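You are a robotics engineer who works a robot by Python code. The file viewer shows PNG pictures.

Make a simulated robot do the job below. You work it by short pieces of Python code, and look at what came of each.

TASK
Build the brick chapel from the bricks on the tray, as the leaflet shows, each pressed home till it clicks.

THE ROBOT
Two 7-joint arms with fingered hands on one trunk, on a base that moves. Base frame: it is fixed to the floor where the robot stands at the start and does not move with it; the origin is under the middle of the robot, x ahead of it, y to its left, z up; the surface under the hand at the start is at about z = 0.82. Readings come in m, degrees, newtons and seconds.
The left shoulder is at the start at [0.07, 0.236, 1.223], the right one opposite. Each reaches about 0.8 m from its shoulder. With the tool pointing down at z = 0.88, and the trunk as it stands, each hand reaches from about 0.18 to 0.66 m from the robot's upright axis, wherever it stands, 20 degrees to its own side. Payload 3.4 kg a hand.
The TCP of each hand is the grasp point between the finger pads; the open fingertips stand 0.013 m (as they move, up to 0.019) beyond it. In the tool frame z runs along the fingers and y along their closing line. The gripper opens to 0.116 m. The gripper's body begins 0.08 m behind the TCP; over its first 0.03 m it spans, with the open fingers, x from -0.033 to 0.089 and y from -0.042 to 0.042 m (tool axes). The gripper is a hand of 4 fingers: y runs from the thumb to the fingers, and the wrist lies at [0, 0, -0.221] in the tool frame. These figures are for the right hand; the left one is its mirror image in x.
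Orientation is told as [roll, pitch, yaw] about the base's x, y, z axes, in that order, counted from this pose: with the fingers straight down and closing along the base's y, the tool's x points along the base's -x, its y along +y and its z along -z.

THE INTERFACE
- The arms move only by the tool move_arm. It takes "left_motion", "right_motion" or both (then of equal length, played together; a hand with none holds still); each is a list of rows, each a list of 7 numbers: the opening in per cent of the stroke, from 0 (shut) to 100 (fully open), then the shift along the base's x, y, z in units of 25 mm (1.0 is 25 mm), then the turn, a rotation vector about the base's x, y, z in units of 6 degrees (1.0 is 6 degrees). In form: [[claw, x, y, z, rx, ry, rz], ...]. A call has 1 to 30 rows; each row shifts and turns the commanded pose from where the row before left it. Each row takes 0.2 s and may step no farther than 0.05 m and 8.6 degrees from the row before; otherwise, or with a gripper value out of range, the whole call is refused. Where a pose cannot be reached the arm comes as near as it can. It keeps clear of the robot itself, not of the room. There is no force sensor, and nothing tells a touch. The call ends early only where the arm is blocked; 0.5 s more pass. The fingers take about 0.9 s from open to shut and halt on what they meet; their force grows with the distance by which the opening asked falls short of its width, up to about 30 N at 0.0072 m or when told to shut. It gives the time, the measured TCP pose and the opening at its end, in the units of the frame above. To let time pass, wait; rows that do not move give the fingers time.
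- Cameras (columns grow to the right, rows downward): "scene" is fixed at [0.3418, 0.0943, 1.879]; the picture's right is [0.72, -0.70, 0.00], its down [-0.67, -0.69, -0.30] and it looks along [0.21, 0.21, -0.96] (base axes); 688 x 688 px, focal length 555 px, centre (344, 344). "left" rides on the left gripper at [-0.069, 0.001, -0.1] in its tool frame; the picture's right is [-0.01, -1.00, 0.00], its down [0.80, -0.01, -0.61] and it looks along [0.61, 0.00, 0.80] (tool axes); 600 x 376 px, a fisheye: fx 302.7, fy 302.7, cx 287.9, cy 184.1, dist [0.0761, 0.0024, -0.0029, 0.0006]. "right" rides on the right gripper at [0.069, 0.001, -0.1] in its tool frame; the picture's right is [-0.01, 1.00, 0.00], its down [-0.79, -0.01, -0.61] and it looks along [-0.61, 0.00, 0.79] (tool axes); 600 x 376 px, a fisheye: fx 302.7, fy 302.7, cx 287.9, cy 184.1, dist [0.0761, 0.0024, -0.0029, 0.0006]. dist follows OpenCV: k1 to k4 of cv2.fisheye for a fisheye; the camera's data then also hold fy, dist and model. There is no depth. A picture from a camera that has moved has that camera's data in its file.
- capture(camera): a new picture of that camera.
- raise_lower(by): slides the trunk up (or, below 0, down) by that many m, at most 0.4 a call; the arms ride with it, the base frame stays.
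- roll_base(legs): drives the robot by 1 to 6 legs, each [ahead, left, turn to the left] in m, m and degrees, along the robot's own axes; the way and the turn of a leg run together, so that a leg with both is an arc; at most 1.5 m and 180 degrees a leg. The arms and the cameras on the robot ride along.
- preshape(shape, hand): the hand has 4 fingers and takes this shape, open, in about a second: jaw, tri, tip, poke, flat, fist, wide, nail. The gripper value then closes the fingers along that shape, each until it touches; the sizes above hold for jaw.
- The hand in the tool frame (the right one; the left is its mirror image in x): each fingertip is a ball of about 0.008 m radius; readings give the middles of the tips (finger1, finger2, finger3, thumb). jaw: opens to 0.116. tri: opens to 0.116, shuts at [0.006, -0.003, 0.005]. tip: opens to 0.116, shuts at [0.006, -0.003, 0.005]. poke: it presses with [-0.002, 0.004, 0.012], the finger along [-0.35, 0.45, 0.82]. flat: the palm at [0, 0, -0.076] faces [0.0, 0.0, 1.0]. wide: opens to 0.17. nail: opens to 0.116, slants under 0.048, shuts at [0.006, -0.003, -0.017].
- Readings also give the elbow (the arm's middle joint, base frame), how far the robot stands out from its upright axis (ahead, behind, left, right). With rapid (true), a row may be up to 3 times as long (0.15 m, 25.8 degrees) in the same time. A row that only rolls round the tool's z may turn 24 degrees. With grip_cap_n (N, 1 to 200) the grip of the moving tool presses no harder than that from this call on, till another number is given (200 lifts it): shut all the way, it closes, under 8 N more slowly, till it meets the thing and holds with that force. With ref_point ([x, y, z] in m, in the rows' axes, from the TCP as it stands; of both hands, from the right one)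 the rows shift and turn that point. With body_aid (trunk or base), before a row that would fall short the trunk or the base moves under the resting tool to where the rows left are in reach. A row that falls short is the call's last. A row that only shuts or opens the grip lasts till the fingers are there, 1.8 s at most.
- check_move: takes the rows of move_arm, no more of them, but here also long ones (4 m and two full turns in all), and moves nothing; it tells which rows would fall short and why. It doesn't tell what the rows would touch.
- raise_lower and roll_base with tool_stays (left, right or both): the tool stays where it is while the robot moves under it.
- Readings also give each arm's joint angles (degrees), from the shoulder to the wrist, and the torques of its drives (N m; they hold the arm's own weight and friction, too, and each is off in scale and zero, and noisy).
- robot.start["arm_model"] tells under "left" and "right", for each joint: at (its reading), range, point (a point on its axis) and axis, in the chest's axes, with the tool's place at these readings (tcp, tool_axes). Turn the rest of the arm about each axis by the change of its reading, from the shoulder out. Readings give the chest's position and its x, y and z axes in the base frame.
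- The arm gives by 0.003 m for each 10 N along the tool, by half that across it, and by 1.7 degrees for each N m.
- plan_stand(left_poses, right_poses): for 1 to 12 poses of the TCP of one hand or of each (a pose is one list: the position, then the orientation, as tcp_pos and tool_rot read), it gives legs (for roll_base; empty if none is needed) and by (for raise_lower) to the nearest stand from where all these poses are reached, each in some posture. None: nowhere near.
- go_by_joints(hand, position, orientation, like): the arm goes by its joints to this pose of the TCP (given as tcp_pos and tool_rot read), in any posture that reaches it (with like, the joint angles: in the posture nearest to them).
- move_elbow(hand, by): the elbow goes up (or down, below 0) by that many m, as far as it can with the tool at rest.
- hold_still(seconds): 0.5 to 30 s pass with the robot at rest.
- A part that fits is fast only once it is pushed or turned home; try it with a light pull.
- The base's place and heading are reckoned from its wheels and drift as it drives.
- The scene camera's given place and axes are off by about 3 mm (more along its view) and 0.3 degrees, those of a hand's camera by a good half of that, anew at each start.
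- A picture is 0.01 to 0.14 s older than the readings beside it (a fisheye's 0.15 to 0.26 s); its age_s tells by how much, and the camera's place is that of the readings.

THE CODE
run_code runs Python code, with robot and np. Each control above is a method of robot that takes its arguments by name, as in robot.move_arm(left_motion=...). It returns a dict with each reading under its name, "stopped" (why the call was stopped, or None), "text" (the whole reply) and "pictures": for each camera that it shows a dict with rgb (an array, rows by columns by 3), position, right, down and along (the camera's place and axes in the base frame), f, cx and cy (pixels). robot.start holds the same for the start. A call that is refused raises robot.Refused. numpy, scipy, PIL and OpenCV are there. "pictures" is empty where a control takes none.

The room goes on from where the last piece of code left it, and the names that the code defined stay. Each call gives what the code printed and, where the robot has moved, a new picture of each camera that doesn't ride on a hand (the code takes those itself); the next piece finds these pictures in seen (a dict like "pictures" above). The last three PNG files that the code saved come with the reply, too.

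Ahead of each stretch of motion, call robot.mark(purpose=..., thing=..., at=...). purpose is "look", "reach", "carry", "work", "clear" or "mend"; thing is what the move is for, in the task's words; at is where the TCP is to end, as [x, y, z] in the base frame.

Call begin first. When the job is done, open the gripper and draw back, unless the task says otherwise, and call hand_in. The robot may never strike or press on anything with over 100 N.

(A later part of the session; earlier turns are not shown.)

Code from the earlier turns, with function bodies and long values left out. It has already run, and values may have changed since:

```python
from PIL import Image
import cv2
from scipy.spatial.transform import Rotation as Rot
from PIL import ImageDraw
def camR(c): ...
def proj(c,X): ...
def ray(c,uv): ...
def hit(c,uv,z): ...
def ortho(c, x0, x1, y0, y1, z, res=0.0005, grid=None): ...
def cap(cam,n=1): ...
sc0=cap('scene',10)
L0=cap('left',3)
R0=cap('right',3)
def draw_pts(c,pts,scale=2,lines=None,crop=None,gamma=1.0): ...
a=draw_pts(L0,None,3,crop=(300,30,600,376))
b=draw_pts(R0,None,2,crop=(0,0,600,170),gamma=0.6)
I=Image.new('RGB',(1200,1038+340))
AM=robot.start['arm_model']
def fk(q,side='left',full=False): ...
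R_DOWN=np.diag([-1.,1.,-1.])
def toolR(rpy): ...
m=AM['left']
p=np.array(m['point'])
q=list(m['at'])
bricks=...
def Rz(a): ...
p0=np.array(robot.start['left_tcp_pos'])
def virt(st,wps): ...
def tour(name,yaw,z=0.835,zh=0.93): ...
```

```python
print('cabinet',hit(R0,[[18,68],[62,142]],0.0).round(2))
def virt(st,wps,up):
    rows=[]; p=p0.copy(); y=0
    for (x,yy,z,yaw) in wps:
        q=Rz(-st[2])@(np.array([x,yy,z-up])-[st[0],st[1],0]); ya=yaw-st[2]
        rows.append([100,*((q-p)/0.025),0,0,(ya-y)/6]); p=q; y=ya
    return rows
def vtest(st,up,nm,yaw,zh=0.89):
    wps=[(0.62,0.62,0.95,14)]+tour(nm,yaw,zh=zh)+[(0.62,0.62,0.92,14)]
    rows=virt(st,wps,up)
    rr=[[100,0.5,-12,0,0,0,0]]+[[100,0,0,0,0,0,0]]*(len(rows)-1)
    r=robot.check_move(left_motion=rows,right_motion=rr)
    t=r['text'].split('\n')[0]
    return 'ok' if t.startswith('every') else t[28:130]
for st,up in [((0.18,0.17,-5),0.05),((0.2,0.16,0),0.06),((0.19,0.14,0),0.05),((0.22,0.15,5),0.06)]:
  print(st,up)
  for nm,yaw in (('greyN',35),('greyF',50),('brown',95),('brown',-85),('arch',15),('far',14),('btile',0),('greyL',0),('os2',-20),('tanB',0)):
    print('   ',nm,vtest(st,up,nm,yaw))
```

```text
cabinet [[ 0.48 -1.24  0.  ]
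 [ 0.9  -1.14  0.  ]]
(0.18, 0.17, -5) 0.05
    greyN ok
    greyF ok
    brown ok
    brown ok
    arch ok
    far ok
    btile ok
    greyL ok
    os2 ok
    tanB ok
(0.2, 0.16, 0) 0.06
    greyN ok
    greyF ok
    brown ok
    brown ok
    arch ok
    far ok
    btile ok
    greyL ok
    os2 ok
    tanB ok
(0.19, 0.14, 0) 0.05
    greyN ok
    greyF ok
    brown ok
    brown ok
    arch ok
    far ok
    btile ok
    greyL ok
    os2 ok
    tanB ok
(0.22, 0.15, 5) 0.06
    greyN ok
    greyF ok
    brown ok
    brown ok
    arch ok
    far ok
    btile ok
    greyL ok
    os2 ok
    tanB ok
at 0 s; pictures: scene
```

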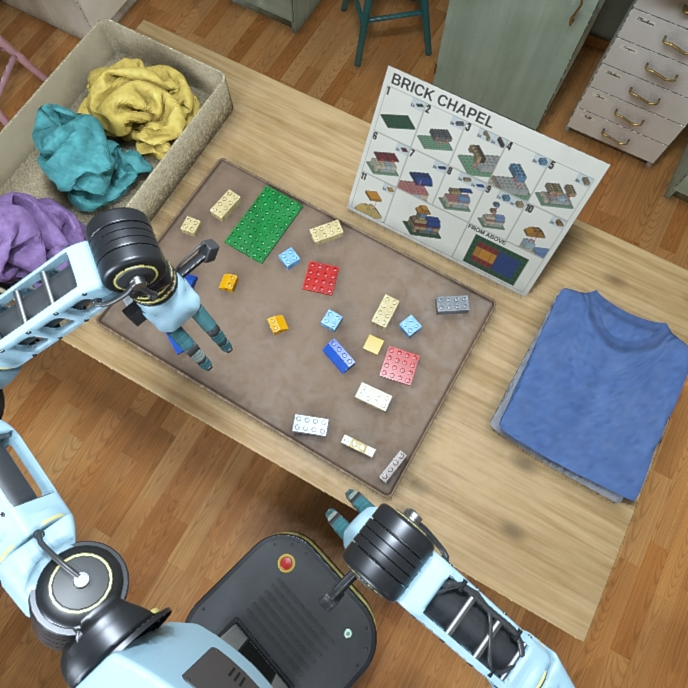

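```python
LOG=[]
def show(r,keys=('time','stopped','left_tcp_pos','left_tool_rot','left_opening')):
    print({k:r.get(k) for k in keys})
def ease(n):
    t=np.linspace(0,1,n+1); s=0.5*t+0.5*(3*t**2-2*t**3); return np.diff(s)
robot.mark(purpose='clear',thing='right hand, out of the way of the tray',at=[0.31,-0.32,1.07])
d=np.array([0.31,-0.32,1.07])-np.array(robot.start['right_tcp_pos'])
rows=[[100,*(d*w/0.025),0,0,-30/6*w] for w in ease(10)]
print(robot.check_move(right_motion=rows)['text'][:200])
r=robot.move_arm(right_motion=rows); show(r,('stopped','right_tcp_pos','right_elbow','stands out','chest position'))
robot.mark(purpose='reach',thing='bricks on the tray',at=[0.569,0.602,1.19])
r=robot.raise_lower(by=0.05); show(r)
r=robot.roll_base(legs=[[0.21,0.16,0]]); print(r['text'])
```

```text
every row is in reach
right fingertips at the last pose, as now bent (base frame): [[0.325, -0.254, 1.065], [0.358, -0.273, 1.065], [0.292, -0.388, 1.065], [0.259, -0.369, 1.065]]
{'stopped': None, 'right_tcp_pos': [0.31, -0.3199, 1.0706], 'right_elbow': [0.0782, -0.5126, 1.2327], 'stands out': [0.455, 0.263, 0.57, 0.577], 'chest position': [0.001, 0.0003, 1.2228]}
{'time': 3.8, 'stopped': None, 'left_tcp_pos': [0.3601, 0.4411, 1.1891], 'left_tool_rot': [-0.2, 0.2, 0.1], 'left_opening': 0.1159}
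time: 6.5
left_tcp_pos: [0.5728, 0.6065, 1.1916]
left_tool_rot: [-0.1, 0.1, 0.0]
left_opening: 0.1159
left_shape: jaw
left_fingertips: [[-0.0191, 0.0651, 0.0049], [0.0185, 0.0653, 0.0047], [0.0188, -0.0661, 0.0044], [-0.0185, -0.0662, 0.0052]]
left_joint angles: [56.6, 92.4, -32.0, 109.7, -79.8, 112.6, -70.0]
left_joint torques: [5.5, 5.26, 5.91, -0.63, -0.16, 0.04, 0.1]
left_elbow: [0.3022, 0.6752, 1.2928]
right_tcp_pos: [0.5213, -0.1563, 1.1221]
right_tool_rot: [0.0, 0.0, -30.0]
right_opening: 0.1158
right_shape: jaw
right_fingertips: [[0.0181, 0.0668, 0.0051], [-0.0192, 0.0662, 0.0048], [-0.0197, -0.0661, 0.0047], [0.0191, -0.0658, 0.0052]]
right_joint angles: [85.4, 94.1, -69.6, 138.0, 102.1, -100.3, -15.1]
right_joint torques: [3.59, 0.42, 7.34, -2.14, -0.03, 0.07, 0.02]
right_elbow: [0.29, -0.3488, 1.2865]
trunk travel left (down, up): [-0.78, 0.16]
robot x, y, heading: [0.211, 0.1687, -0.0]
stands out: [0.454, 0.263, 0.569, 0.577]
chest position: [0.2143, 0.1654, 1.2725]
chest axes: [[1.0, -0.0013, -0.0006], [0.0013, 1.0, 0.0001], [0.0006, -0.0001, 1.0]]
at 6 s; pictures: scene
```

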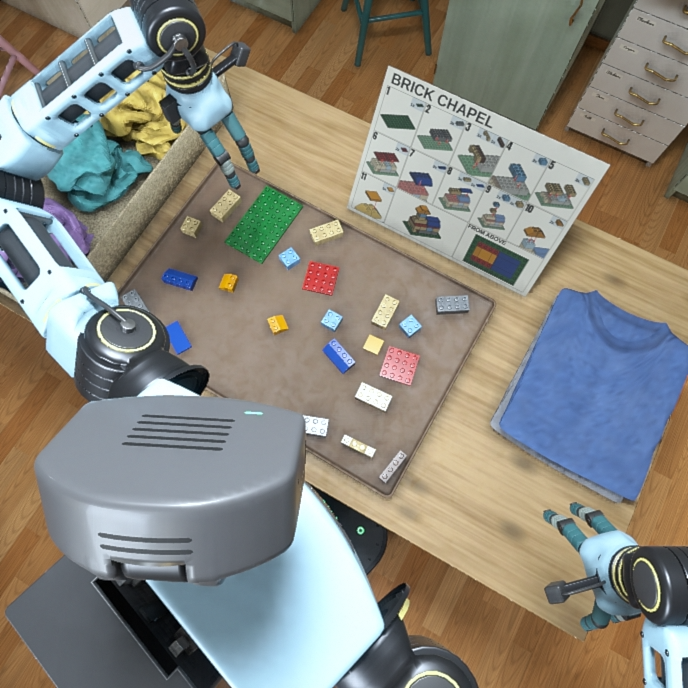

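```python
sc1=cap('scene',4)
robot.mark(purpose='reach',thing='grey 2x4 brick',at=[0.782,0.235,0.84])
r=robot.preshape(shape='tip',hand='left'); print(r['text'][:700])
last=r
L1=cap('left',3)
draw_pts(L1,None,2).save('a.png')
print(L1['position'])
```

```text
time: 7.3
left_tcp_pos: [0.5727, 0.6059, 1.1914]
left_tool_rot: [-0.2, 0.1, 0.0]
left_opening: 0.1159
left_shape: tip
left_fingertips: [[-0.0191, 0.0651, 0.0049], [0.0185, 0.0653, 0.0047], [0.0188, -0.0661, 0.0044], [-0.0185, -0.0662, 0.0052]]
left_joint angles: [56.6, 92.3, -32.0, 109.7, -79.9, 112.6, -70.0]
left_joint torques: [5.54, 5.92, 5.86, -0.2, -0.05, -0.05, 0.09]
left_elbow: [0.3022, 0.6752, 1.2928]
right_tcp_pos: [0.5231, -0.1556, 1.1207]
right_tool_rot: [-0.1, 0.1, -30.0]
right_opening: 0.1158
right_shape: jaw
right_fingertips: [[0.0181, 0.0668, 0.0051], [-0.0192, 0.0662, 0.0048], [-0.0197, -0.0661, 0.0047], [0.0191, -0.0658, 0.0052]]
right_joint angles: [85.4, 94.1, -69.6, 138.0
[0.6423 0.6059 1.2904]
at 7 s; pictures: scene, a.png
```

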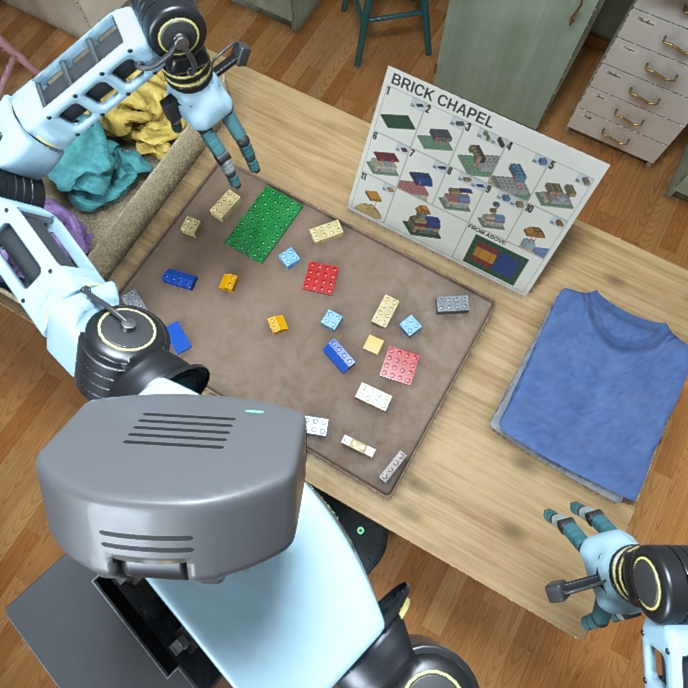

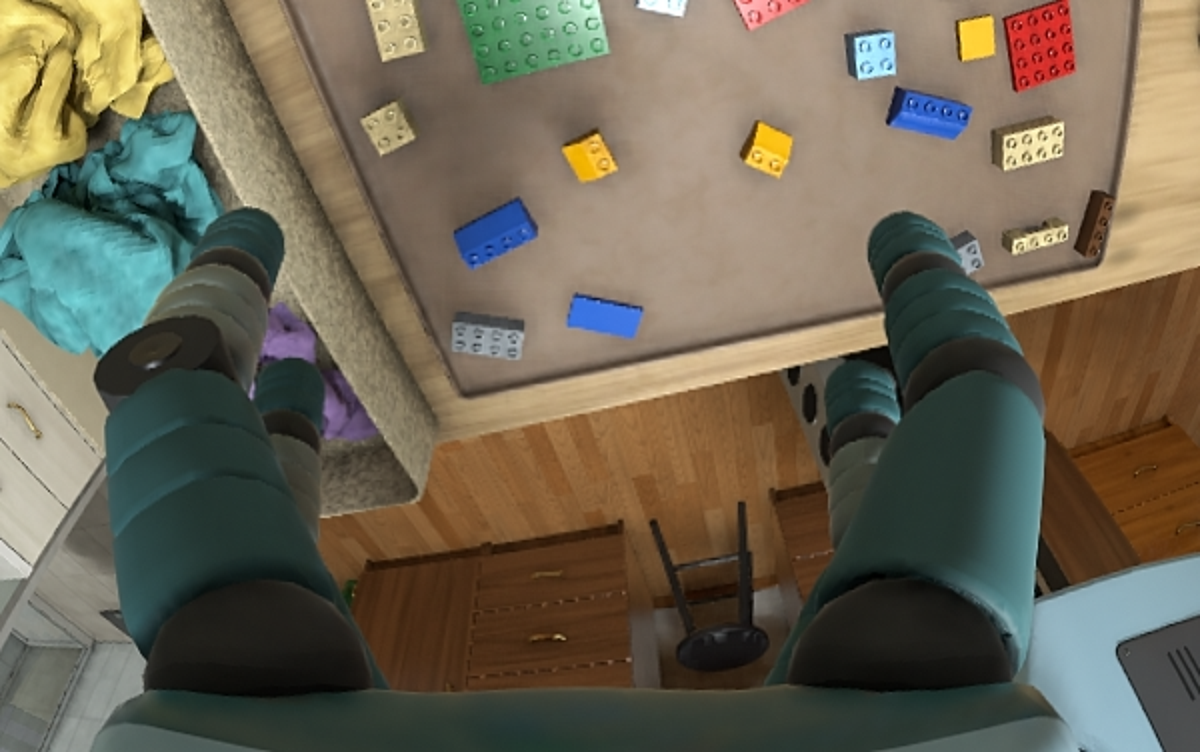

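```python
class St: pass
S=St(); S.p=np.array(last['left_tcp_pos']); S.R=toolR([0,0,0]); S.yaw=0.0; S.g=100.0; S.r=last
def mk_rows(wps,g=None,vmax=0.042,wmax=8.2,minrows=1,gfrac=(0,0.8),blend=0.03,yfrac=(0,1)):
    """smooth path through waypoints [(x,y,z,yaw or None)]; last must have yaw. corners rounded."""
    P=[S.p]+[np.array(w[:3],float) for w in wps]
    pts=[P[0]]
    for i in range(1,len(P)-1):
        a,b,c=P[i-1],P[i],P[i+1]
        la,lc=np.linalg.norm(b-a),np.linalg.norm(c-b)
        if la<1e-6 or lc<1e-6: continue
        ra,rc=min(blend,la*0.5),min(blend,lc*0.5)
        s,e=b+(a-b)/la*ra,b+(c-b)/lc*rc
        for t in np.linspace(0,1,12): pts.append((1-t)**2*s+2*t*(1-t)*b+t*t*e)
    pts.append(P[-1]); pts=np.array(pts)
    s=np.r_[0,np.cumsum(np.linalg.norm(np.diff(pts,axis=0),axis=1))]; Ltot=s[-1]
    dy=wps[-1][3]-S.yaw
    for n in range(minrows,61):
        t=np.linspace(0,1,n+1); e=0.35*t+0.65*(3*t**2-2*t**3)
        Q=np.array([np.interp(e*Ltot,s,pts[:,k]) for k in range(3)]).T
        ty=np.clip((t-yfrac[0])/(yfrac[1]-yfrac[0]),0,1); Y=dy*(0.85*ty+0.15*(3*ty**2-2*ty**3))
        if np.linalg.norm(np.diff(Q,axis=0),axis=1).max()<=vmax and np.abs(np.diff(Y)).max()<=wmax: break
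    g1=S.g if g is None else g
    G=S.g+(g1-S.g)*np.clip((t[1:]-gfrac[0])/(gfrac[1]-gfrac[0]),0,1)
    return [[float(G[i]),*map(float,(Q[i+1]-Q[i])/0.025),0.,0.,float((Y[i+1]-Y[i])/6)] for i in range(n)]
def send(rows,check=True,**kw):
    for k in range(0,len(rows),30):
        rr=rows[k:k+30]
        if check:
            t=robot.check_move(left_motion=rr)['text']
            if not t.startswith('every'): print('CHECK:',t[:400]); raise RuntimeError('unreachable')
        r=robot.move_arm(left_motion=rr,**kw)
        a=np.array(rr); S.p=S.p+a[:,1:4].sum(0)*0.025; S.yaw+=a[:,6].sum()*6; S.g=rr[-1][0]; S.r=r
        for row in rr: S.R=Rot.from_rotvec(np.radians(np.array(row[4:7])*6)).as_matrix()@S.R
        LOG.append((S.p.copy(),S.yaw,S.g,{k:v for k,v in r.items() if k not in('pictures','text')}))
        if r['stopped']: print('STOPPED',r['stopped']); break
    return r
def rep(r=None):
    r=r or S.r
    print('t',r['time'],'cmd',S.p.round(4),round(S.yaw,1),'meas-cmd mm',((np.array(r['left_tcp_pos'])-S.p)*1000).round(1),'rot',r['left_tool_rot'],'open',r['left_opening'],'chest z',r['chest position'][2])
    print('  tips',(np.array(r['left_fingertips'])*1000).round(1).tolist(),'q',r['left_joint angles'])
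robot.mark(purpose='look',thing='leaflet',at=[0.775,0.46,1.07])
r=send(mk_rows([(0.775,0.46,1.07,175)],g=55)); rep()
L2=cap('left',3)
draw_pts(L2,None,2.5).save('a.png')
```

```text
t 12.5 cmd [0.775 0.46  1.07 ] 175.0 meas-cmd mm [ 1.3 -0.5 -0.6] rot [-0.2, 0.1, 175.0] open 0.0631 chest z 1.2738
  tips [[-19.1, 39.1, 4.6], [18.4, 39.2, 5.0], [18.5, -39.1, 4.7], [-19.0, -40.0, 5.1]] q [71.8, 42.4, -57.6, 75.2, -108.8, 105.0, 111.5]
at 12 s; pictures: scene, a.png
```

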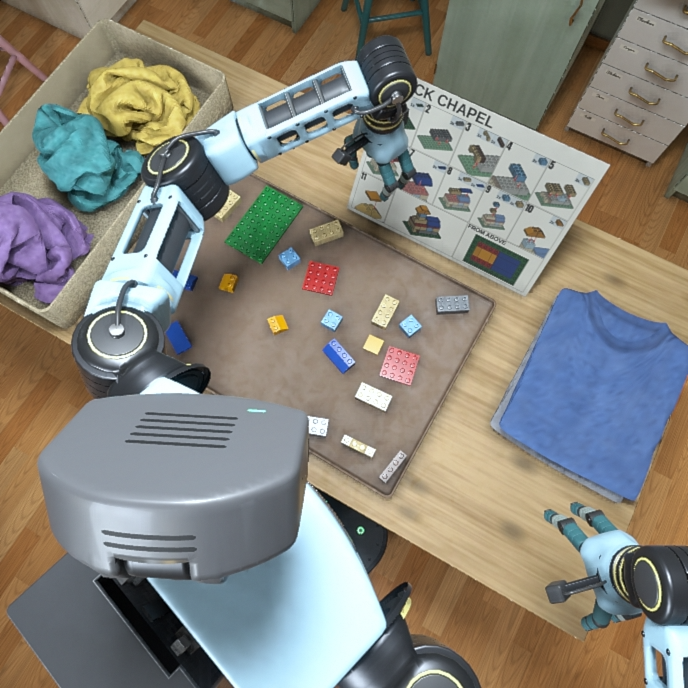

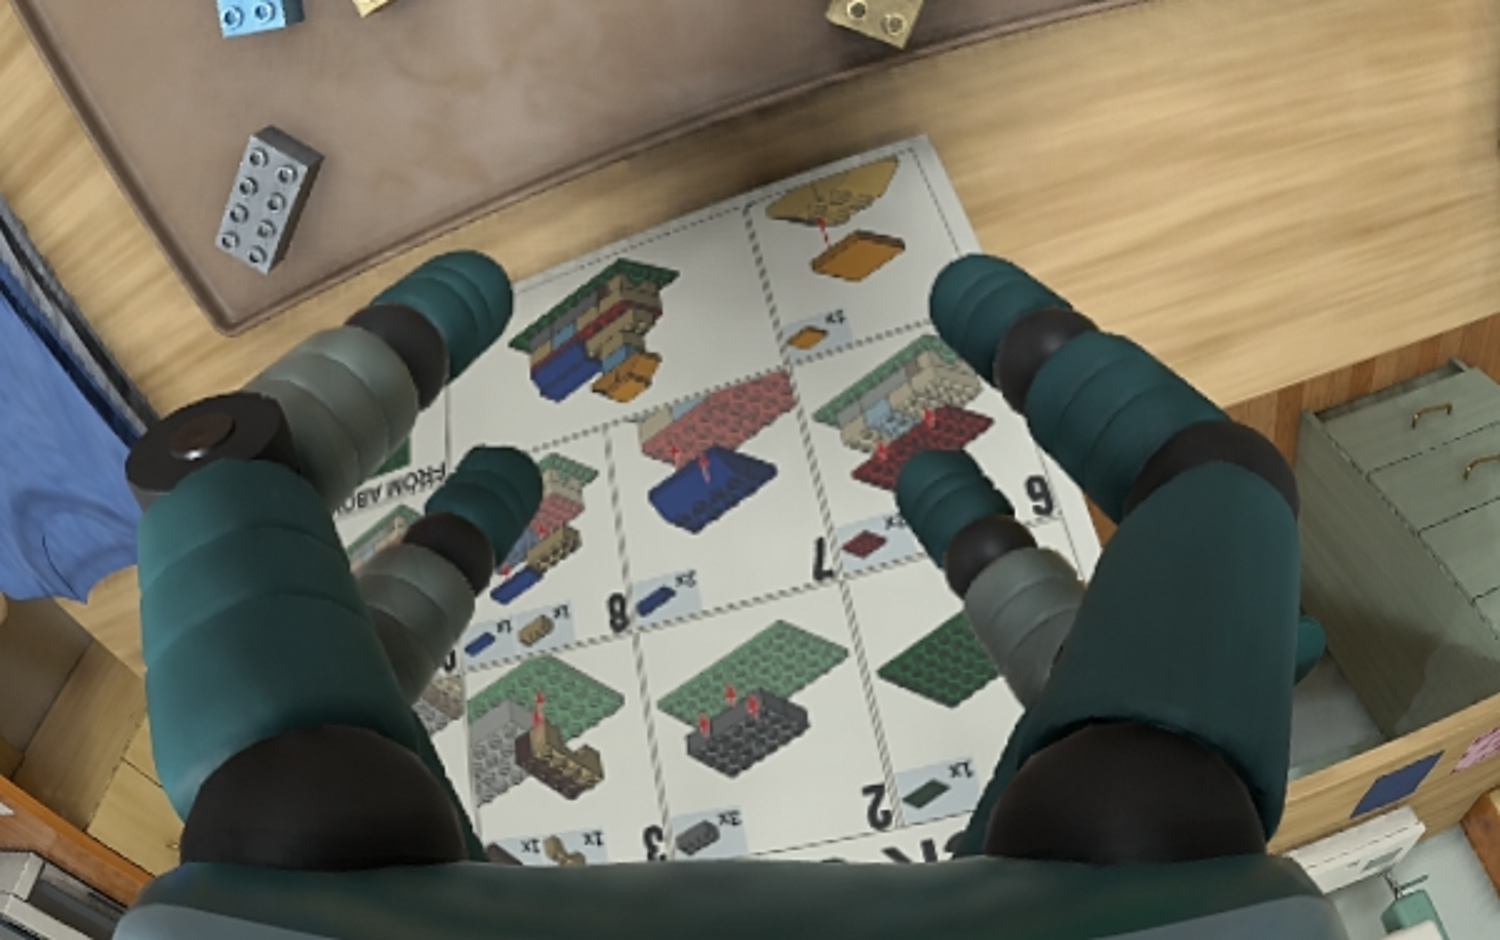

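```python
BL=np.array([0.789,0.547,0.82]); BR=np.array([0.909,0.144,0.82]); TL=np.array([0.934,0.590,1.079])
def leafview(c,u0,u1,v0,v1,w=1400):
    h=int(w*(v1-v0)*0.3/((u1-u0)*0.42))
    U,V=np.meshgrid(np.linspace(u0,u1,w),np.linspace(v1,v0,h))
    X=BL+U[...,None]*(BR-BL)+V[...,None]*(TL-BL)
    uv=proj(c,X.reshape(-1,3)).astype(np.float32)
    im=cv2.remap(c['rgb'],uv[:,0].reshape(h,w),uv[:,1].reshape(h,w),cv2.INTER_LANCZOS4)
    return np.clip(255*(im/200.)**0.7,0,255).astype(np.uint8)
A=leafview(L2,0.19,0.61,0.58,0.92,1400)
B=leafview(L2,0.0,0.6,0.02,0.62,1000)
Image.fromarray(A).save('a.png'); Image.fromarray(B).save('b.png')
```

```text
at 12 s; pictures: a.png, b.png
```

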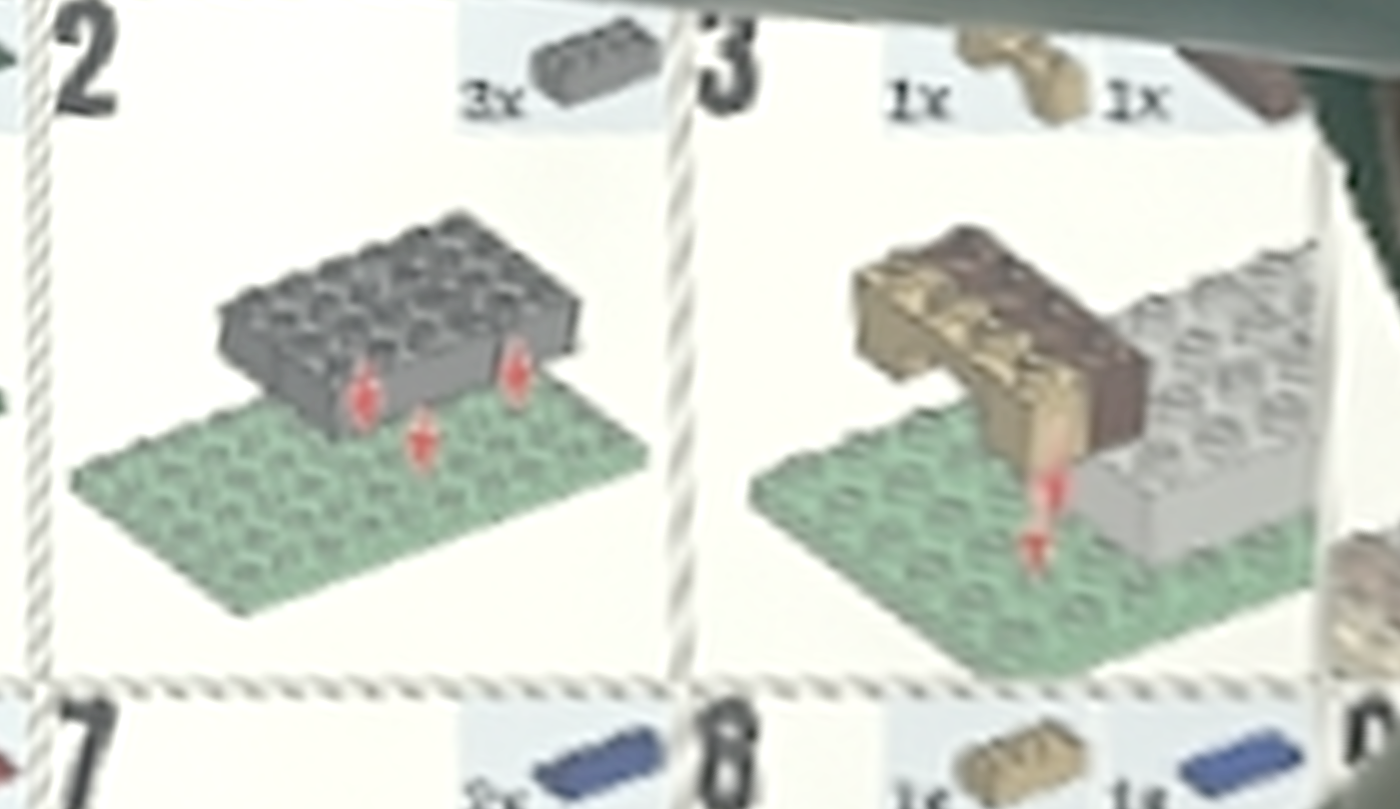

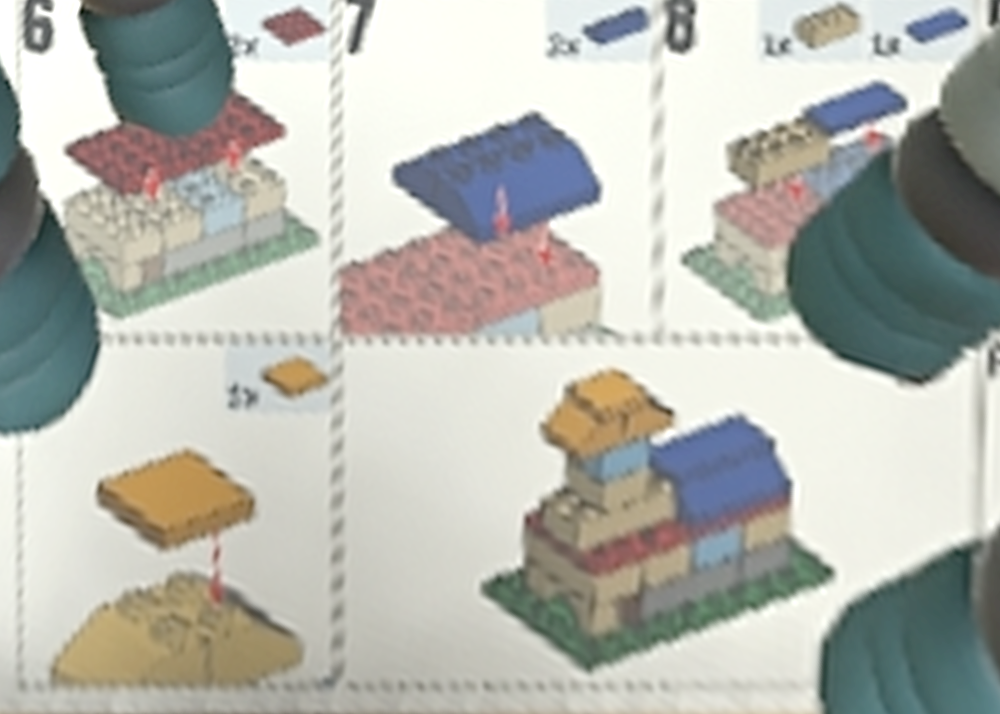

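```python
src_vis = r'''
from scipy.spatial import ConvexHull
from scipy.ndimage import map_coordinates, gaussian_filter
PIT=0.016; HB=0.0192; HP=0.0064; SR=0.0048; SH=0.0034; GAP=0.0001
def hull(V):
    h=ConvexHull(V); E=np.unique(h.equations.round(7),axis=0); return E
class Model:
    def __init__(s,nx,ny,h,kind='brick'):
        s.nx,s.ny,s.h,s.kind=nx,ny,h,kind
        X=nx*PIT/2-GAP; Y=ny*PIT/2-GAP
        if kind=='slope': prof=[(-Y,0),(Y,0),(Y,h),(0,h),(-Y,0.0034)]   # low side toward -y
        else: prof=[(-Y,0),(Y,0),(Y,h),(-Y,h)]
        V=np.array([(x,y,z) for x in(-X,X) for y,z in prof]); n=len(prof)
        s.V=V; s.H=hull(V); ed=[]
        for i in range(n):
            ed+=[(V[i],V[(i+1)%n]),(V[n+i],V[n+(i+1)%n]),(V[i],V[n+i])]
        pts=[];tan=[];typ=[]
        for a,b in ed:
            L=np.linalg.norm(b-a); k=max(1,int(L/0.002))
            for t in (np.arange(k)+0.5)/k:
                if min(t,1-t)*L<0.0012: continue
                p=a+(b-a)*t
                if kind=='arch' and p[2]<1e-6 and abs(p[0])<PIT+0.001: continue
                pts.append(p); tan.append((b-a)/L); typ.append(0 if (a[2]>1e-6 and b[2]>1e-6) else (1 if (a[2]>1e-6 or b[2]>1e-6) else 2))
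        s.ed=ed
        s.studs=[] if kind=='tile' else [((i+.5-nx/2)*PIT,(j+.5-ny/2)*PIT) for i in range(nx) for j in range(ny) if not(kind=='slope' and j==0)]
        for cx,cy in s.studs:
            for a in np.arange(0,360,30):
                a=np.radians(a); pts.append((cx+SR*np.cos(a),cy+SR*np.sin(a),h+SH)); tan.append((-np.sin(a),np.cos(a),0)); typ.append(3)
        s.pts=np.array(pts); s.tan=np.array(tan); s.typ=np.array(typ)
def mkmodels():
    return dict(b24=Model(4,2,HB),b22=Model(2,2,HB),b14=Model(4,1,HB),arch=Model(4,1,HB,'arch'),p44=Model(4,4,HP),base=Model(10,6,HP),
       s24=Model(4,2,HB,'slope'),s22=Model(2,2,HB,'slope'),t24=Model(4,2,HP,'tile'),t22=Model(2,2,HP,'tile'))
def T4(p,R):
    T=np.eye(4); T[:3,:3]=R; T[:3,3]=p; return T
def Txyz(x,y,z,yaw): return T4([x,y,z],Rz(yaw))
def app(T,X): return np.asarray(X)@T[:3,:3].T+T[:3,3]
def desc(T,mm=False):
    e=Rot.from_matrix(T[:3,:3]).as_euler('xyz',degrees=True)
    return '[%.4f %.4f %.4f] rpy %.1f %.1f %.1f'%(*T[:3,3],*e) if not mm else '[%.2f %.2f %.2f]mm rpy %.2f %.2f %.2f'%(*(T[:3,3]*1000),*e)
def occluded(o,X,solids,caps=(),eps=0.0003,studs=True):
    occ=np.zeros(len(X),bool)
    for M,T in solids:
        Ti=np.linalg.inv(T); ol=app(Ti,o); D=app(Ti,X)-ol; L=np.linalg.norm(D,axis=1); D=D/L[:,None]
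        num=-(M.H[:,:3]@ol+M.H[:,3]+0.00005); den=D@M.H[:,:3].T
        with np.errstate(divide='ignore',invalid='ignore'): t=num/den
        tin=np.where(den<0,t,-np.inf).max(1); tout=np.where(den>0,t,np.inf).min(1)
        occ|=(tin<tout)&(tin<L-eps)&(tout>0)
        if studs and M.studs:
            st=np.array(M.studs)
            for zz in (M.h+SH*0.97,M.h+SH*0.5):
                with np.errstate(divide='ignore',invalid='ignore'): t=(zz-ol[2])/D[:,2]
                Q=ol[:2]+D[:,:2]*t[:,None]; ok=(t<L-0.0008)&(t>0)
                if ok.any():
                    d2=((Q[ok][:,None,:]-st[None])**2).sum(2).min(1); idx=np.where(ok)[0]; occ[idx[d2<(SR+0.0005)**2]]=True
    D=X-o; L=np.linalg.norm(D,axis=1); D=D/L[:,None]
    for c_,r_ in caps:
        w=c_-o; t=D@w; d2=w@w-t*t
        occ|=(d2<r_*r_)&(t-np.sqrt(np.maximum(r_*r_-d2,0))*0.5<L)&(t>0)
    return occ
def prep(c):
    if 'g' not in c:
        f=c.get('rgbf',c['rgb']).astype(np.float32)
        c['g']=[gaussian_filter(f[...,k],0.5) for k in range(3)]
    return c['g']
def measure(c,uv,nrm,rng):
    g=prep(c); s=np.arange(-rng-1,rng+1.01,0.25)
    tn=np.c_[-nrm[:,1],nrm[:,0]]
    prof=0
    for o in (-0.7,0,0.7):
        U=uv[:,0,None]+nrm[:,0,None]*s+tn[:,0,None]*o; V=uv[:,1,None]+nrm[:,1,None]*s+tn[:,1,None]*o
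        prof=prof+np.stack([map_coordinates(ch,[V,U],order=1,mode='nearest') for ch in g],-1)/3
    d=prof[:,4:]-prof[:,:-4]; s2=s[2:-2]
    mag=np.linalg.norm(d,axis=2)
    pk=np.zeros_like(mag,bool); pk[:,1:-1]=(mag[:,1:-1]>=mag[:,:-2])&(mag[:,1:-1]>mag[:,2:])
    score=np.where(pk,np.minimum(mag,60)**0.7*np.exp(-0.5*(s2/(0.6*rng))**2),0); i=score.argmax(1); i=np.clip(i,1,len(s2)-2); k=np.arange(len(i))
    a,b,cc=mag[k,i-1],mag[k,i],mag[k,i+1]; den=a-2*b+cc
    off=s2[i]+0.25*np.clip(np.where(np.abs(den)>1e-6,0.5*(a-cc)/np.where(np.abs(den)>1e-6,den,1),0),-1,1)
    w=np.where(score.max(1)>0,np.clip((b-4)/16,0,1),0)
    return off,w
def samples(c,parts,T,others=(),types=(0,1,2,3)):
    o=np.array(c['position'],float); P=[];TT=[];TY=[]
    for M,Tp in parts:
        k=np.isin(M.typ,types); P.append(app(Tp,M.pts[k])); TT.append(M.tan[k]@Tp[:3,:3].T); TY.append(M.typ[k])
    P=np.vstack(P);TT=np.vstack(TT);TY=np.concatenate(TY); X=app(T,P); uv=proj(c,X); h,w=c['rgb'].shape[:2]
    ok=(uv[:,0]>3)&(uv[:,0]<w-4)&(uv[:,1]>3)&(uv[:,1]<(h-4 if h>400 else 338))
    P,TT,TY,X=P[ok],TT[ok],TY[ok],X[ok]
    ok=~occluded(o,X,[(M,T@Tp) for M,Tp in parts]+list(others),c.get('caps',()))
    return P[ok],TT[ok],TY[ok]
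def dT(T,d):
    T2=T.copy(); T2[:3,:3]=Rot.from_rotvec(d[3:]).as_matrix()@T[:3,:3]; T2[:3,3]=T[:3,3]+d[:3]; return T2
def fit(cs,parts,T0,sig=(0.02,0.02,0.02,1e-3,1e-3,20),others=(),rngs=(6,4,3,2,1.5,1.5),types=(0,1,2,3),Tprior=None,tw=(1,1,0.6,0.7)):
    if isinstance(cs,dict): cs=[cs]
    if isinstance(parts,Model): parts=[(parts,np.eye(4))]
    sig=np.array(sig,float); sig[3:]=np.radians(sig[3:]); T=T0.copy(); Tp=T0 if Tprior is None else Tprior
    for rng in rngs:
        obs=[]
        for c in cs:
            P,TT,TY=samples(c,parts,T,others,types)
            if len(P)<4: continue
            uv=proj(c,app(T,P)); t2=proj(c,app(T,P+TT*1e-4))-uv; t2/=np.linalg.norm(t2,axis=1,keepdims=True)+1e-12
            n=np.c_[-t2[:,1],t2[:,0]]; off,w=measure(c,uv,n,rng); w=w*np.array(tw)[TY]
            obs.append((c,P,n,uv+n*off[:,None],w))
        if not obs: return T,dict(n=0,rms=9,inl=0,sd=np.ones(6))
        res=lambda T:np.concatenate([((proj(c,app(T,P))-q)*n).sum(1) for c,P,n,q,w in obs]); W0=np.concatenate([o[4] for o in obs])
        for it in range(4):
            r=res(T); J=np.array([(res(dT(T,np.eye(6)[k]*1e-5))-r)/1e-5 for k in range(6)]).T
            W=W0/(1+(r/(0.3*rng))**2)/1.0**2
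            dp=np.r_[T[:3,3]-Tp[:3,3],Rot.from_matrix(T[:3,:3]@Tp[:3,:3].T).as_rotvec()]
            A=J.T@(J*W[:,None])+np.diag(1/sig**2); b=J.T@(W*r)+dp/sig**2
            T=dT(T,-np.linalg.solve(A,b))
    r=res(T); sd=np.sqrt(np.diag(np.linalg.inv(A)))
    return T,dict(n=len(r),rms=float(np.sqrt((W*r*r).sum()/W.sum())),inl=float((W0*(np.abs(r)<0.6)).sum()/len(r)),sd=np.r_[sd[:3]*1000,np.degrees(sd[3:])].round(2))
def overlay(c,items,others=(),scale=4,pad=12,crop=None,raw=False,gamma=0.8):
    allp=[]
    for k,(parts,T) in enumerate(items):
        if isinstance(parts,Model): parts=[(parts,np.eye(4))]
        oth=list(others)
        for j,(p2,T2) in enumerate(items):
            if j!=k: oth+=[(p2,T2)] if isinstance(p2,Model) else [(M,T2@Tq) for M,Tq in p2]
        P,_,_=samples(c,parts,T,oth); allp.append(proj(c,app(T,P)) if len(P) else np.zeros((0,2)))
    U=np.vstack(allp); h,w=c['rgb'].shape[:2]
    if crop is None: crop=(max(0,int(U[:,0].min()-pad)),max(0,int(U[:,1].min()-pad)),min(w,int(U[:,0].max()+pad)),min(h,int(U[:,1].max()+pad)))
    I=draw_pts(c,None,scale,crop=crop,gamma=gamma); I0=I.copy(); d=ImageDraw.Draw(I)
    cols=[(255,0,255),(255,255,0),(0,255,255),(255,80,0)]
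    for k,uv in enumerate(allp):
        for u,v in (uv-crop[:2]+0.5)*scale: d.rectangle([u-1,v-1,u,v],fill=cols[k%4])
    if raw:
        J=Image.new('RGB',(I.width*2,I.height)); J.paste(I0,(0,0)); J.paste(I,(I.width,0)); return J
    return I
'''
open('vis.py','w').write(src_vis); exec(src_vis)
MD=mkmodels()
ZT=0.825
init={'greyF':('b24',0.781,0.234,-39.3),'greyN':('b24',0.410,0.257,-53),'brown':('b14',0.467,0.095,5),'arch':('arch',0.447,0.166,-72),
'lb1':('b22',0.616,0.539,-5),'lb2':('b22',0.583,0.380,14),'lb3':('b22',0.687,0.262,-3),'tanA':('b24',0.712,0.529,-20),'tanB':('b24',0.603,0.725,8),'tanC':('b24',0.675,0.319,19),'tanD':('b24',0.534,0.212,-70),
'red1':('p44',0.629,0.460,33),'red2':('p44',0.613,0.219,25),'sl1':('s24',0.542,0.317,-92),'tan22':('b22',0.517,0.737,22),'os1':('s22',0.490,0.584,205),'os2':('s22',0.501,0.449,72),'otile':('t22',0.607,0.286,20),'base':('base',0.630,0.633,14)}
hh=hit(sc1,[[180,280],[178,337]],0.835); print(hh)
init['sl2']=('s24',*hh[0,:2],120); init['btile']=('t24',*hh[1,:2],83)
BS={}
for k,(m,x,y,yaw) in init.items():
    c=sc0 if k not in('sl2','btile') else sc1
    T,info=fit(c,MD[m],Txyz(x,y,ZT,yaw),sig=(.01,.01,1e-5,1e-3,1e-3,15),rngs=(3,2,2,1.5,1.5),types=(0,1,2))
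    BS[k]=(m,T); print(k,desc(T),round(info['rms'],2),round(info['inl'],2))
overlay(sc1,[(MD[m],T) for m,T in BS.values()],scale=3.5,gamma=1).save('a.png')
```

```text
[[0.42239045 0.65746487 0.835     ]
 [0.34202571 0.56510449 0.835     ]]
greyF [0.7801 0.2351 0.8250] rpy 0.0 0.0 -41.3 0.25 0.81
greyN [0.4101 0.2557 0.8250] rpy 0.0 0.0 -53.0 0.31 0.66
brown [0.4665 0.0952 0.8250] rpy -0.0 -0.0 6.0 0.12 0.84
arch [0.4470 0.1656 0.8250] rpy 0.0 -0.0 -70.2 0.2 0.86
lb1 [0.6151 0.5381 0.8250] rpy 0.0 -0.0 -8.0 0.27 0.81
lb2 [0.5835 0.3787 0.8250] rpy -0.0 -0.0 16.2 0.22 0.75
lb3 [0.6863 0.2619 0.8250] rpy -0.0 -0.0 -5.3 0.26 0.72
tanA [0.7111 0.5281 0.8250] rpy 0.0 -0.0 -22.7 0.24 0.71
tanB [0.6018 0.7241 0.8250] rpy 0.0 -0.0 9.9 0.21 0.73
tanC [0.6724 0.3175 0.8250] rpy 0.0 -0.0 18.8 0.24 0.72
tanD [0.5329 0.2115 0.8250] rpy 0.0 0.0 -69.6 0.24 0.72
red1 [0.6329 0.4628 0.8250] rpy 0.0 0.0 32.9 0.26 0.75
red2 [0.6154 0.2213 0.8250] rpy -0.0 0.0 27.1 0.25 0.8
sl1 [0.5420 0.3168 0.8250] rpy 0.0 -0.0 -94.3 0.16 0.86
tan22 [0.5172 0.7363 0.8250] rpy 0.0 -0.0 24.0 0.18 0.79
os1 [0.4894 0.5870 0.8250] rpy -0.0 0.0 -150.6 0.28 0.74
os2 [0.5019 0.4488 0.8250] rpy -0.0 -0.0 71.0 0.21 0.88
otile [0.6091 0.2872 0.8250] rpy 0.0 -0.0 20.5 0.18 0.78
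base [0.6333 0.6366 0.8250] rpy 0.0 -0.0 14.2 0.32 0.65
sl2 [0.4247 0.6620 0.8250] rpy -0.0 0.0 117.8 0.32 0.64
btile [0.3405 0.5693 0.8250] rpy 0.0 0.0 77.5 0.23 0.8
at 12 s; pictures: a.png
```

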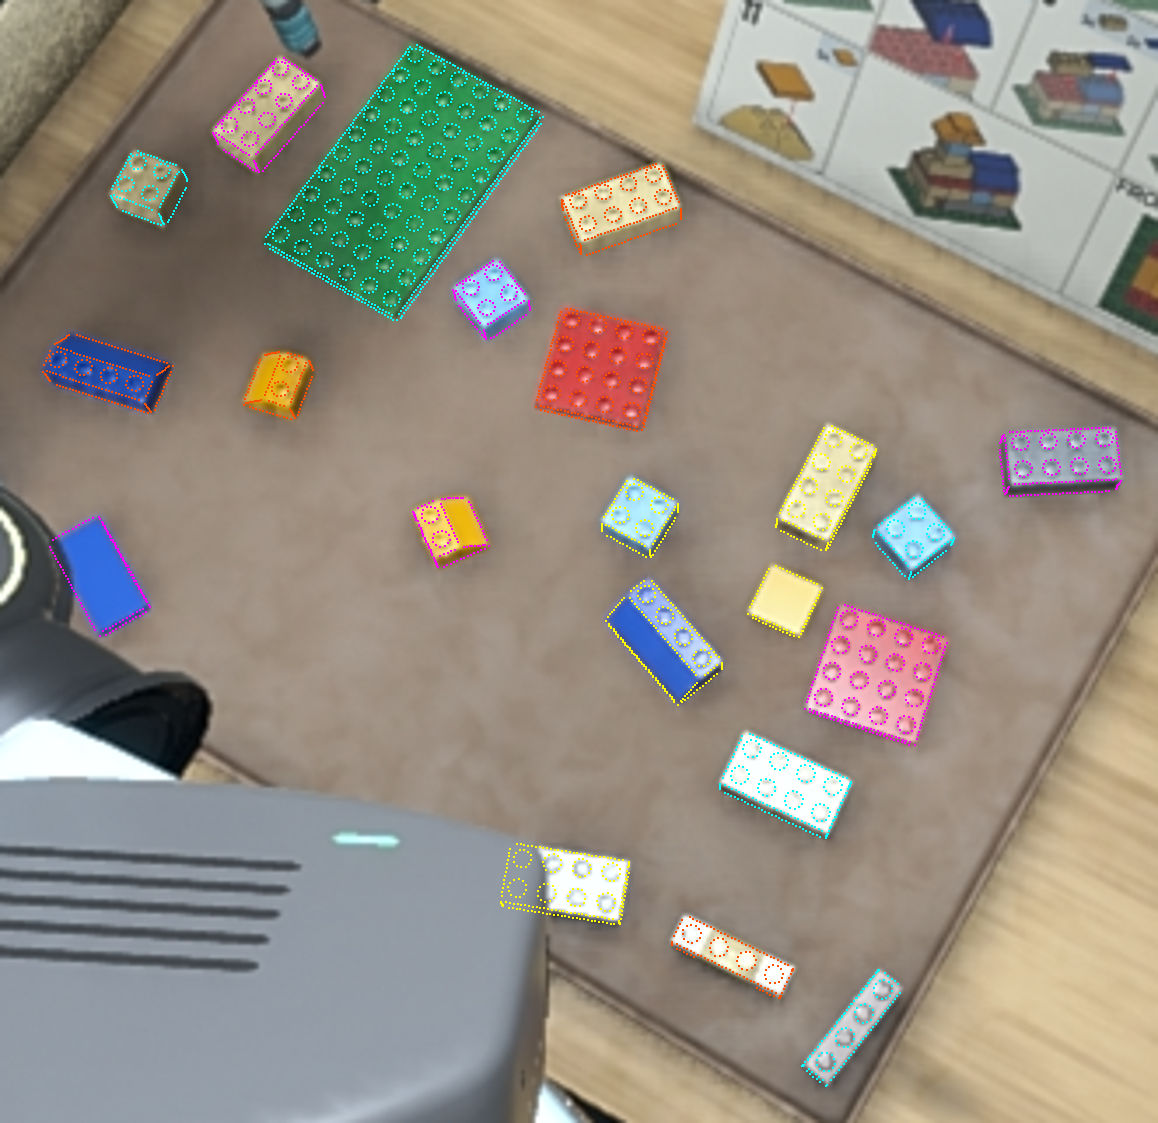

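```python
def grid_init(c,M,T,span=0.008,step=0.002,others=(),yaws=(0,),types=(0,1,2)):
    g=prep(c)
    if 'gx' not in c:
        c['gx']=[cv2.Sobel(gaussian_filter(ch,0.8),cv2.CV_32F,1,0)/8 for ch in g]; c['gy']=[cv2.Sobel(gaussian_filter(ch,0.8),cv2.CV_32F,0,1)/8 for ch in g]
    parts=[(M,np.eye(4))] if isinstance(M,Model) else M
    P,TT,TY=samples(c,parts,T,others,types); best=(-1,T)
    if len(P)<5: return T
    for ya in yaws:
        T1=dT(T,np.r_[0,0,0,0,0,np.radians(ya)]); X=app(T1,P); uv=proj(c,X); t2=proj(c,app(T1,P+TT*1e-4))-uv; t2/=np.linalg.norm(t2,axis=1,keepdims=True)+1e-12
        for dx in np.arange(-span,span+1e-9,step):
            for dy in np.arange(-span,span+1e-9,step):
                u=proj(c,X+[dx,dy,0]); i=np.clip(u[:,1].round().astype(int),0,g[0].shape[0]-1); j=np.clip(u[:,0].round().astype(int),0,g[0].shape[1]-1)
                s=np.sqrt(sum((-t2[:,1]*gx[i,j]+t2[:,0]*gy[i,j])**2 for gx,gy in zip(c['gx'],c['gy'])))
                s=np.sqrt(np.minimum(s,30)).mean()
                if s>best[0]: best=(s,dT(T1,np.r_[dx,dy,0,0,0,0]))
    return best[1]
HB1={}
for nm,c,ks in (('L1',L1,['tan22','os1','os2','sl2','btile','lb2','sl1','otile','red2','tanD','arch','brown']),('L2',L2,['greyF'])):
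    for k in ks:
        m,T=BS[k]; T1=grid_init(c,MD[m],T,0.012,0.0015)
        T1,info=fit(c,MD[m],T1,sig=(.01,.01,1e-5,1e-3,1e-3,15),rngs=(3,2,2,1.5),types=(0,1,2))
        T2,i2=fit(c,MD[m],T1,sig=(.03,.03,0.03,1e-3,1e-3,15),rngs=(2,2,1.5),types=(0,1,2))
        HB1[k]=(m,T1); print(nm,k,((T1-T)[:3,3]*1000).round(1),round(info['rms'],2),round(info['inl'],2),'free z',T2[2,3].round(4),i2['sd'][2])
T,info=fit(L1,MD['b24'],grid_init(L1,MD['b24'],Txyz(*hit(L1,[[244,170]],0.844)[0,:2],ZT,85),yaws=(-6,-3,0,3,6)),sig=(.01,.01,1e-5,1e-3,1e-3,15),rngs=(3,2,2,1.5),types=(0,1,2)); HB1['greyL']=('b24',T); print(desc(T))
overlay(L1,[(MD[m],T) for k,(m,T) in HB1.items() if k!='greyF'],scale=3.2).save('a.png')
```

```text
L1 tan22 [ 8.4 10.1 -0. ] 0.25 0.63 free z 0.8225 5.73
L1 os1 [8.  8.2 0. ] 0.26 0.78 free z 0.8255 5.7
L1 os2 [ 7.4  6.9 -0. ] 0.26 0.82 free z 0.8181 5.61
L1 sl2 [8.2 9.9 0. ] 0.26 0.78 free z 0.8267 3.38
L1 btile [ 7.4  9.3 -0. ] 0.21 0.86 free z 0.8245 4.11
L1 lb2 [ 8.2  6.6 -0. ] 0.24 0.83 free z 0.8236 4.96
L1 sl1 [7.8 6.  0. ] 0.25 0.86 free z 0.8265 4.11
L1 otile [ 8.2  5.6 -0. ] 0.23 0.83 free z 0.8226 6.39
L1 red2 [ 7.7  5.6 -0. ] 0.26 0.8 free z 0.8187 2.77
L1 tanD [7.7 5.6 0. ] 0.19 0.84 free z 0.8256 3.68
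L1 arch [7.3 6.4 0. ] 0.28 0.77 free z 0.8271 6.36
L1 brown [ 7.4  6.1 -0. ] 0.26 0.74 free z 0.8193 5.75
L2 greyF [5.6 2.7 0. ] 0.17 0.86 free z 0.8252 1.87
[0.3308 0.6845 0.8250] rpy 0.0 0.0 80.8
at 12 s; pictures: a.png
```

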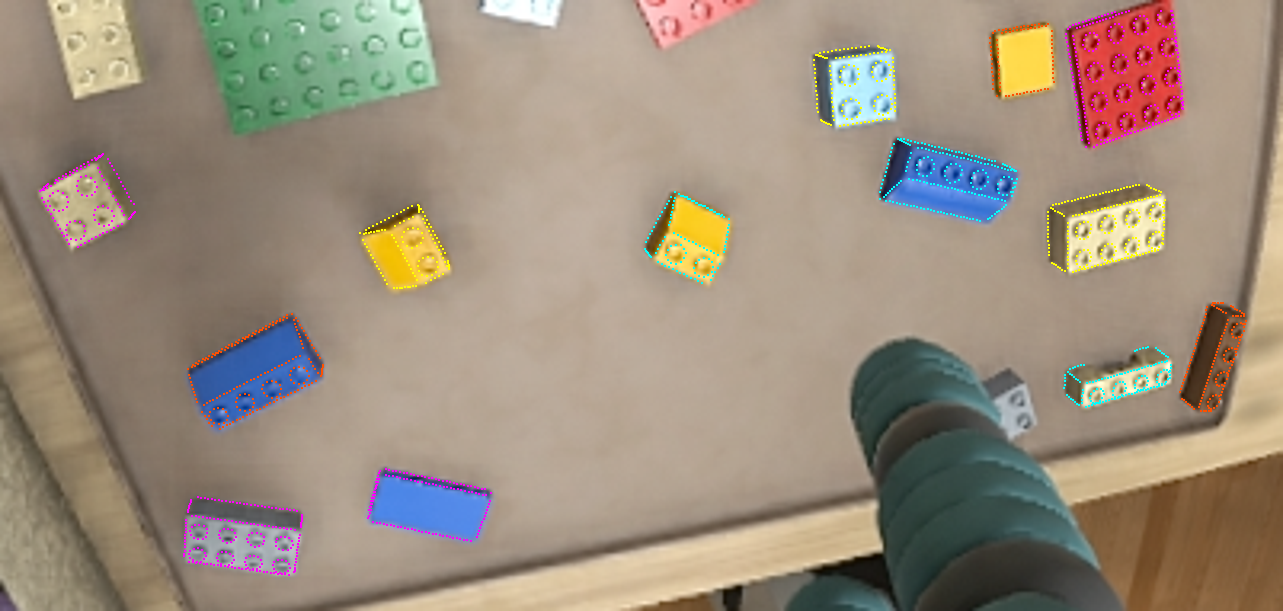

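```python
OFF=np.array([0.0065,0.005,0])
B={k:[m,dT(T,np.r_[OFF,0,0,0])] for k,(m,T) in BS.items()}
B['greyF'][1]=HB1['greyF'][1]; B['greyL']=['b24',dT(HB1['greyL'][1],np.r_[-0.001,-0.003,0,0,0,0])]
def yawof(T): return np.degrees(np.arctan2(T[1,0],T[0,0]))
T=B['greyF'][1]; print(desc(T))
robot.mark(purpose='reach',thing='grey 2x4 brick',at=[T[0,3],T[1,3],0.841])
r=send(mk_rows([(T[0,3],T[1,3],0.92,None),(T[0,3],T[1,3],0.868,yawof(T)+180)],g=48,yfrac=(0,0.8))); rep()
L3=cap('left',3)
T1,info=fit(L3,MD['b24'],grid_init(L3,MD['b24'],T,0.005,0.001),sig=(.01,.01,.005,1e-3,1e-3,15),types=(0,1,2)); print(desc(T1),info)
draw_pts(L3,None,2).save('a.png')
overlay(L3,[(MD['b24'],T1)],scale=5,raw=True).save('b.png')
```

```text
[0.7858 0.2378 0.8250] rpy -0.0 -0.0 -40.9
t 15.5 cmd [0.7858 0.2378 0.868 ] 139.1 meas-cmd mm [-1.6  1.7 -0.1] rot [-0.2, 0.0, 139.0] open 0.0559 chest z 1.2744
  tips [[-19.3, 36.0, 5.5], [19.3, 35.9, 5.6], [19.4, -36.4, 4.0], [-19.3, -35.8, 3.4]] q [62.8, 5.9, -73.5, 45.1, -118.6, 79.8, 86.8]
[0.7849 0.2417 0.8260] rpy -0.0 -0.0 -41.3 {'n': 109, 'rms': 0.2972094527956357, 'inl': 0.47164219677995106, 'sd': array([0.2 , 0.14, 0.6 , 0.  , 0.  , 0.25])}
at 16 s; pictures: scene, a.png, b.png
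```

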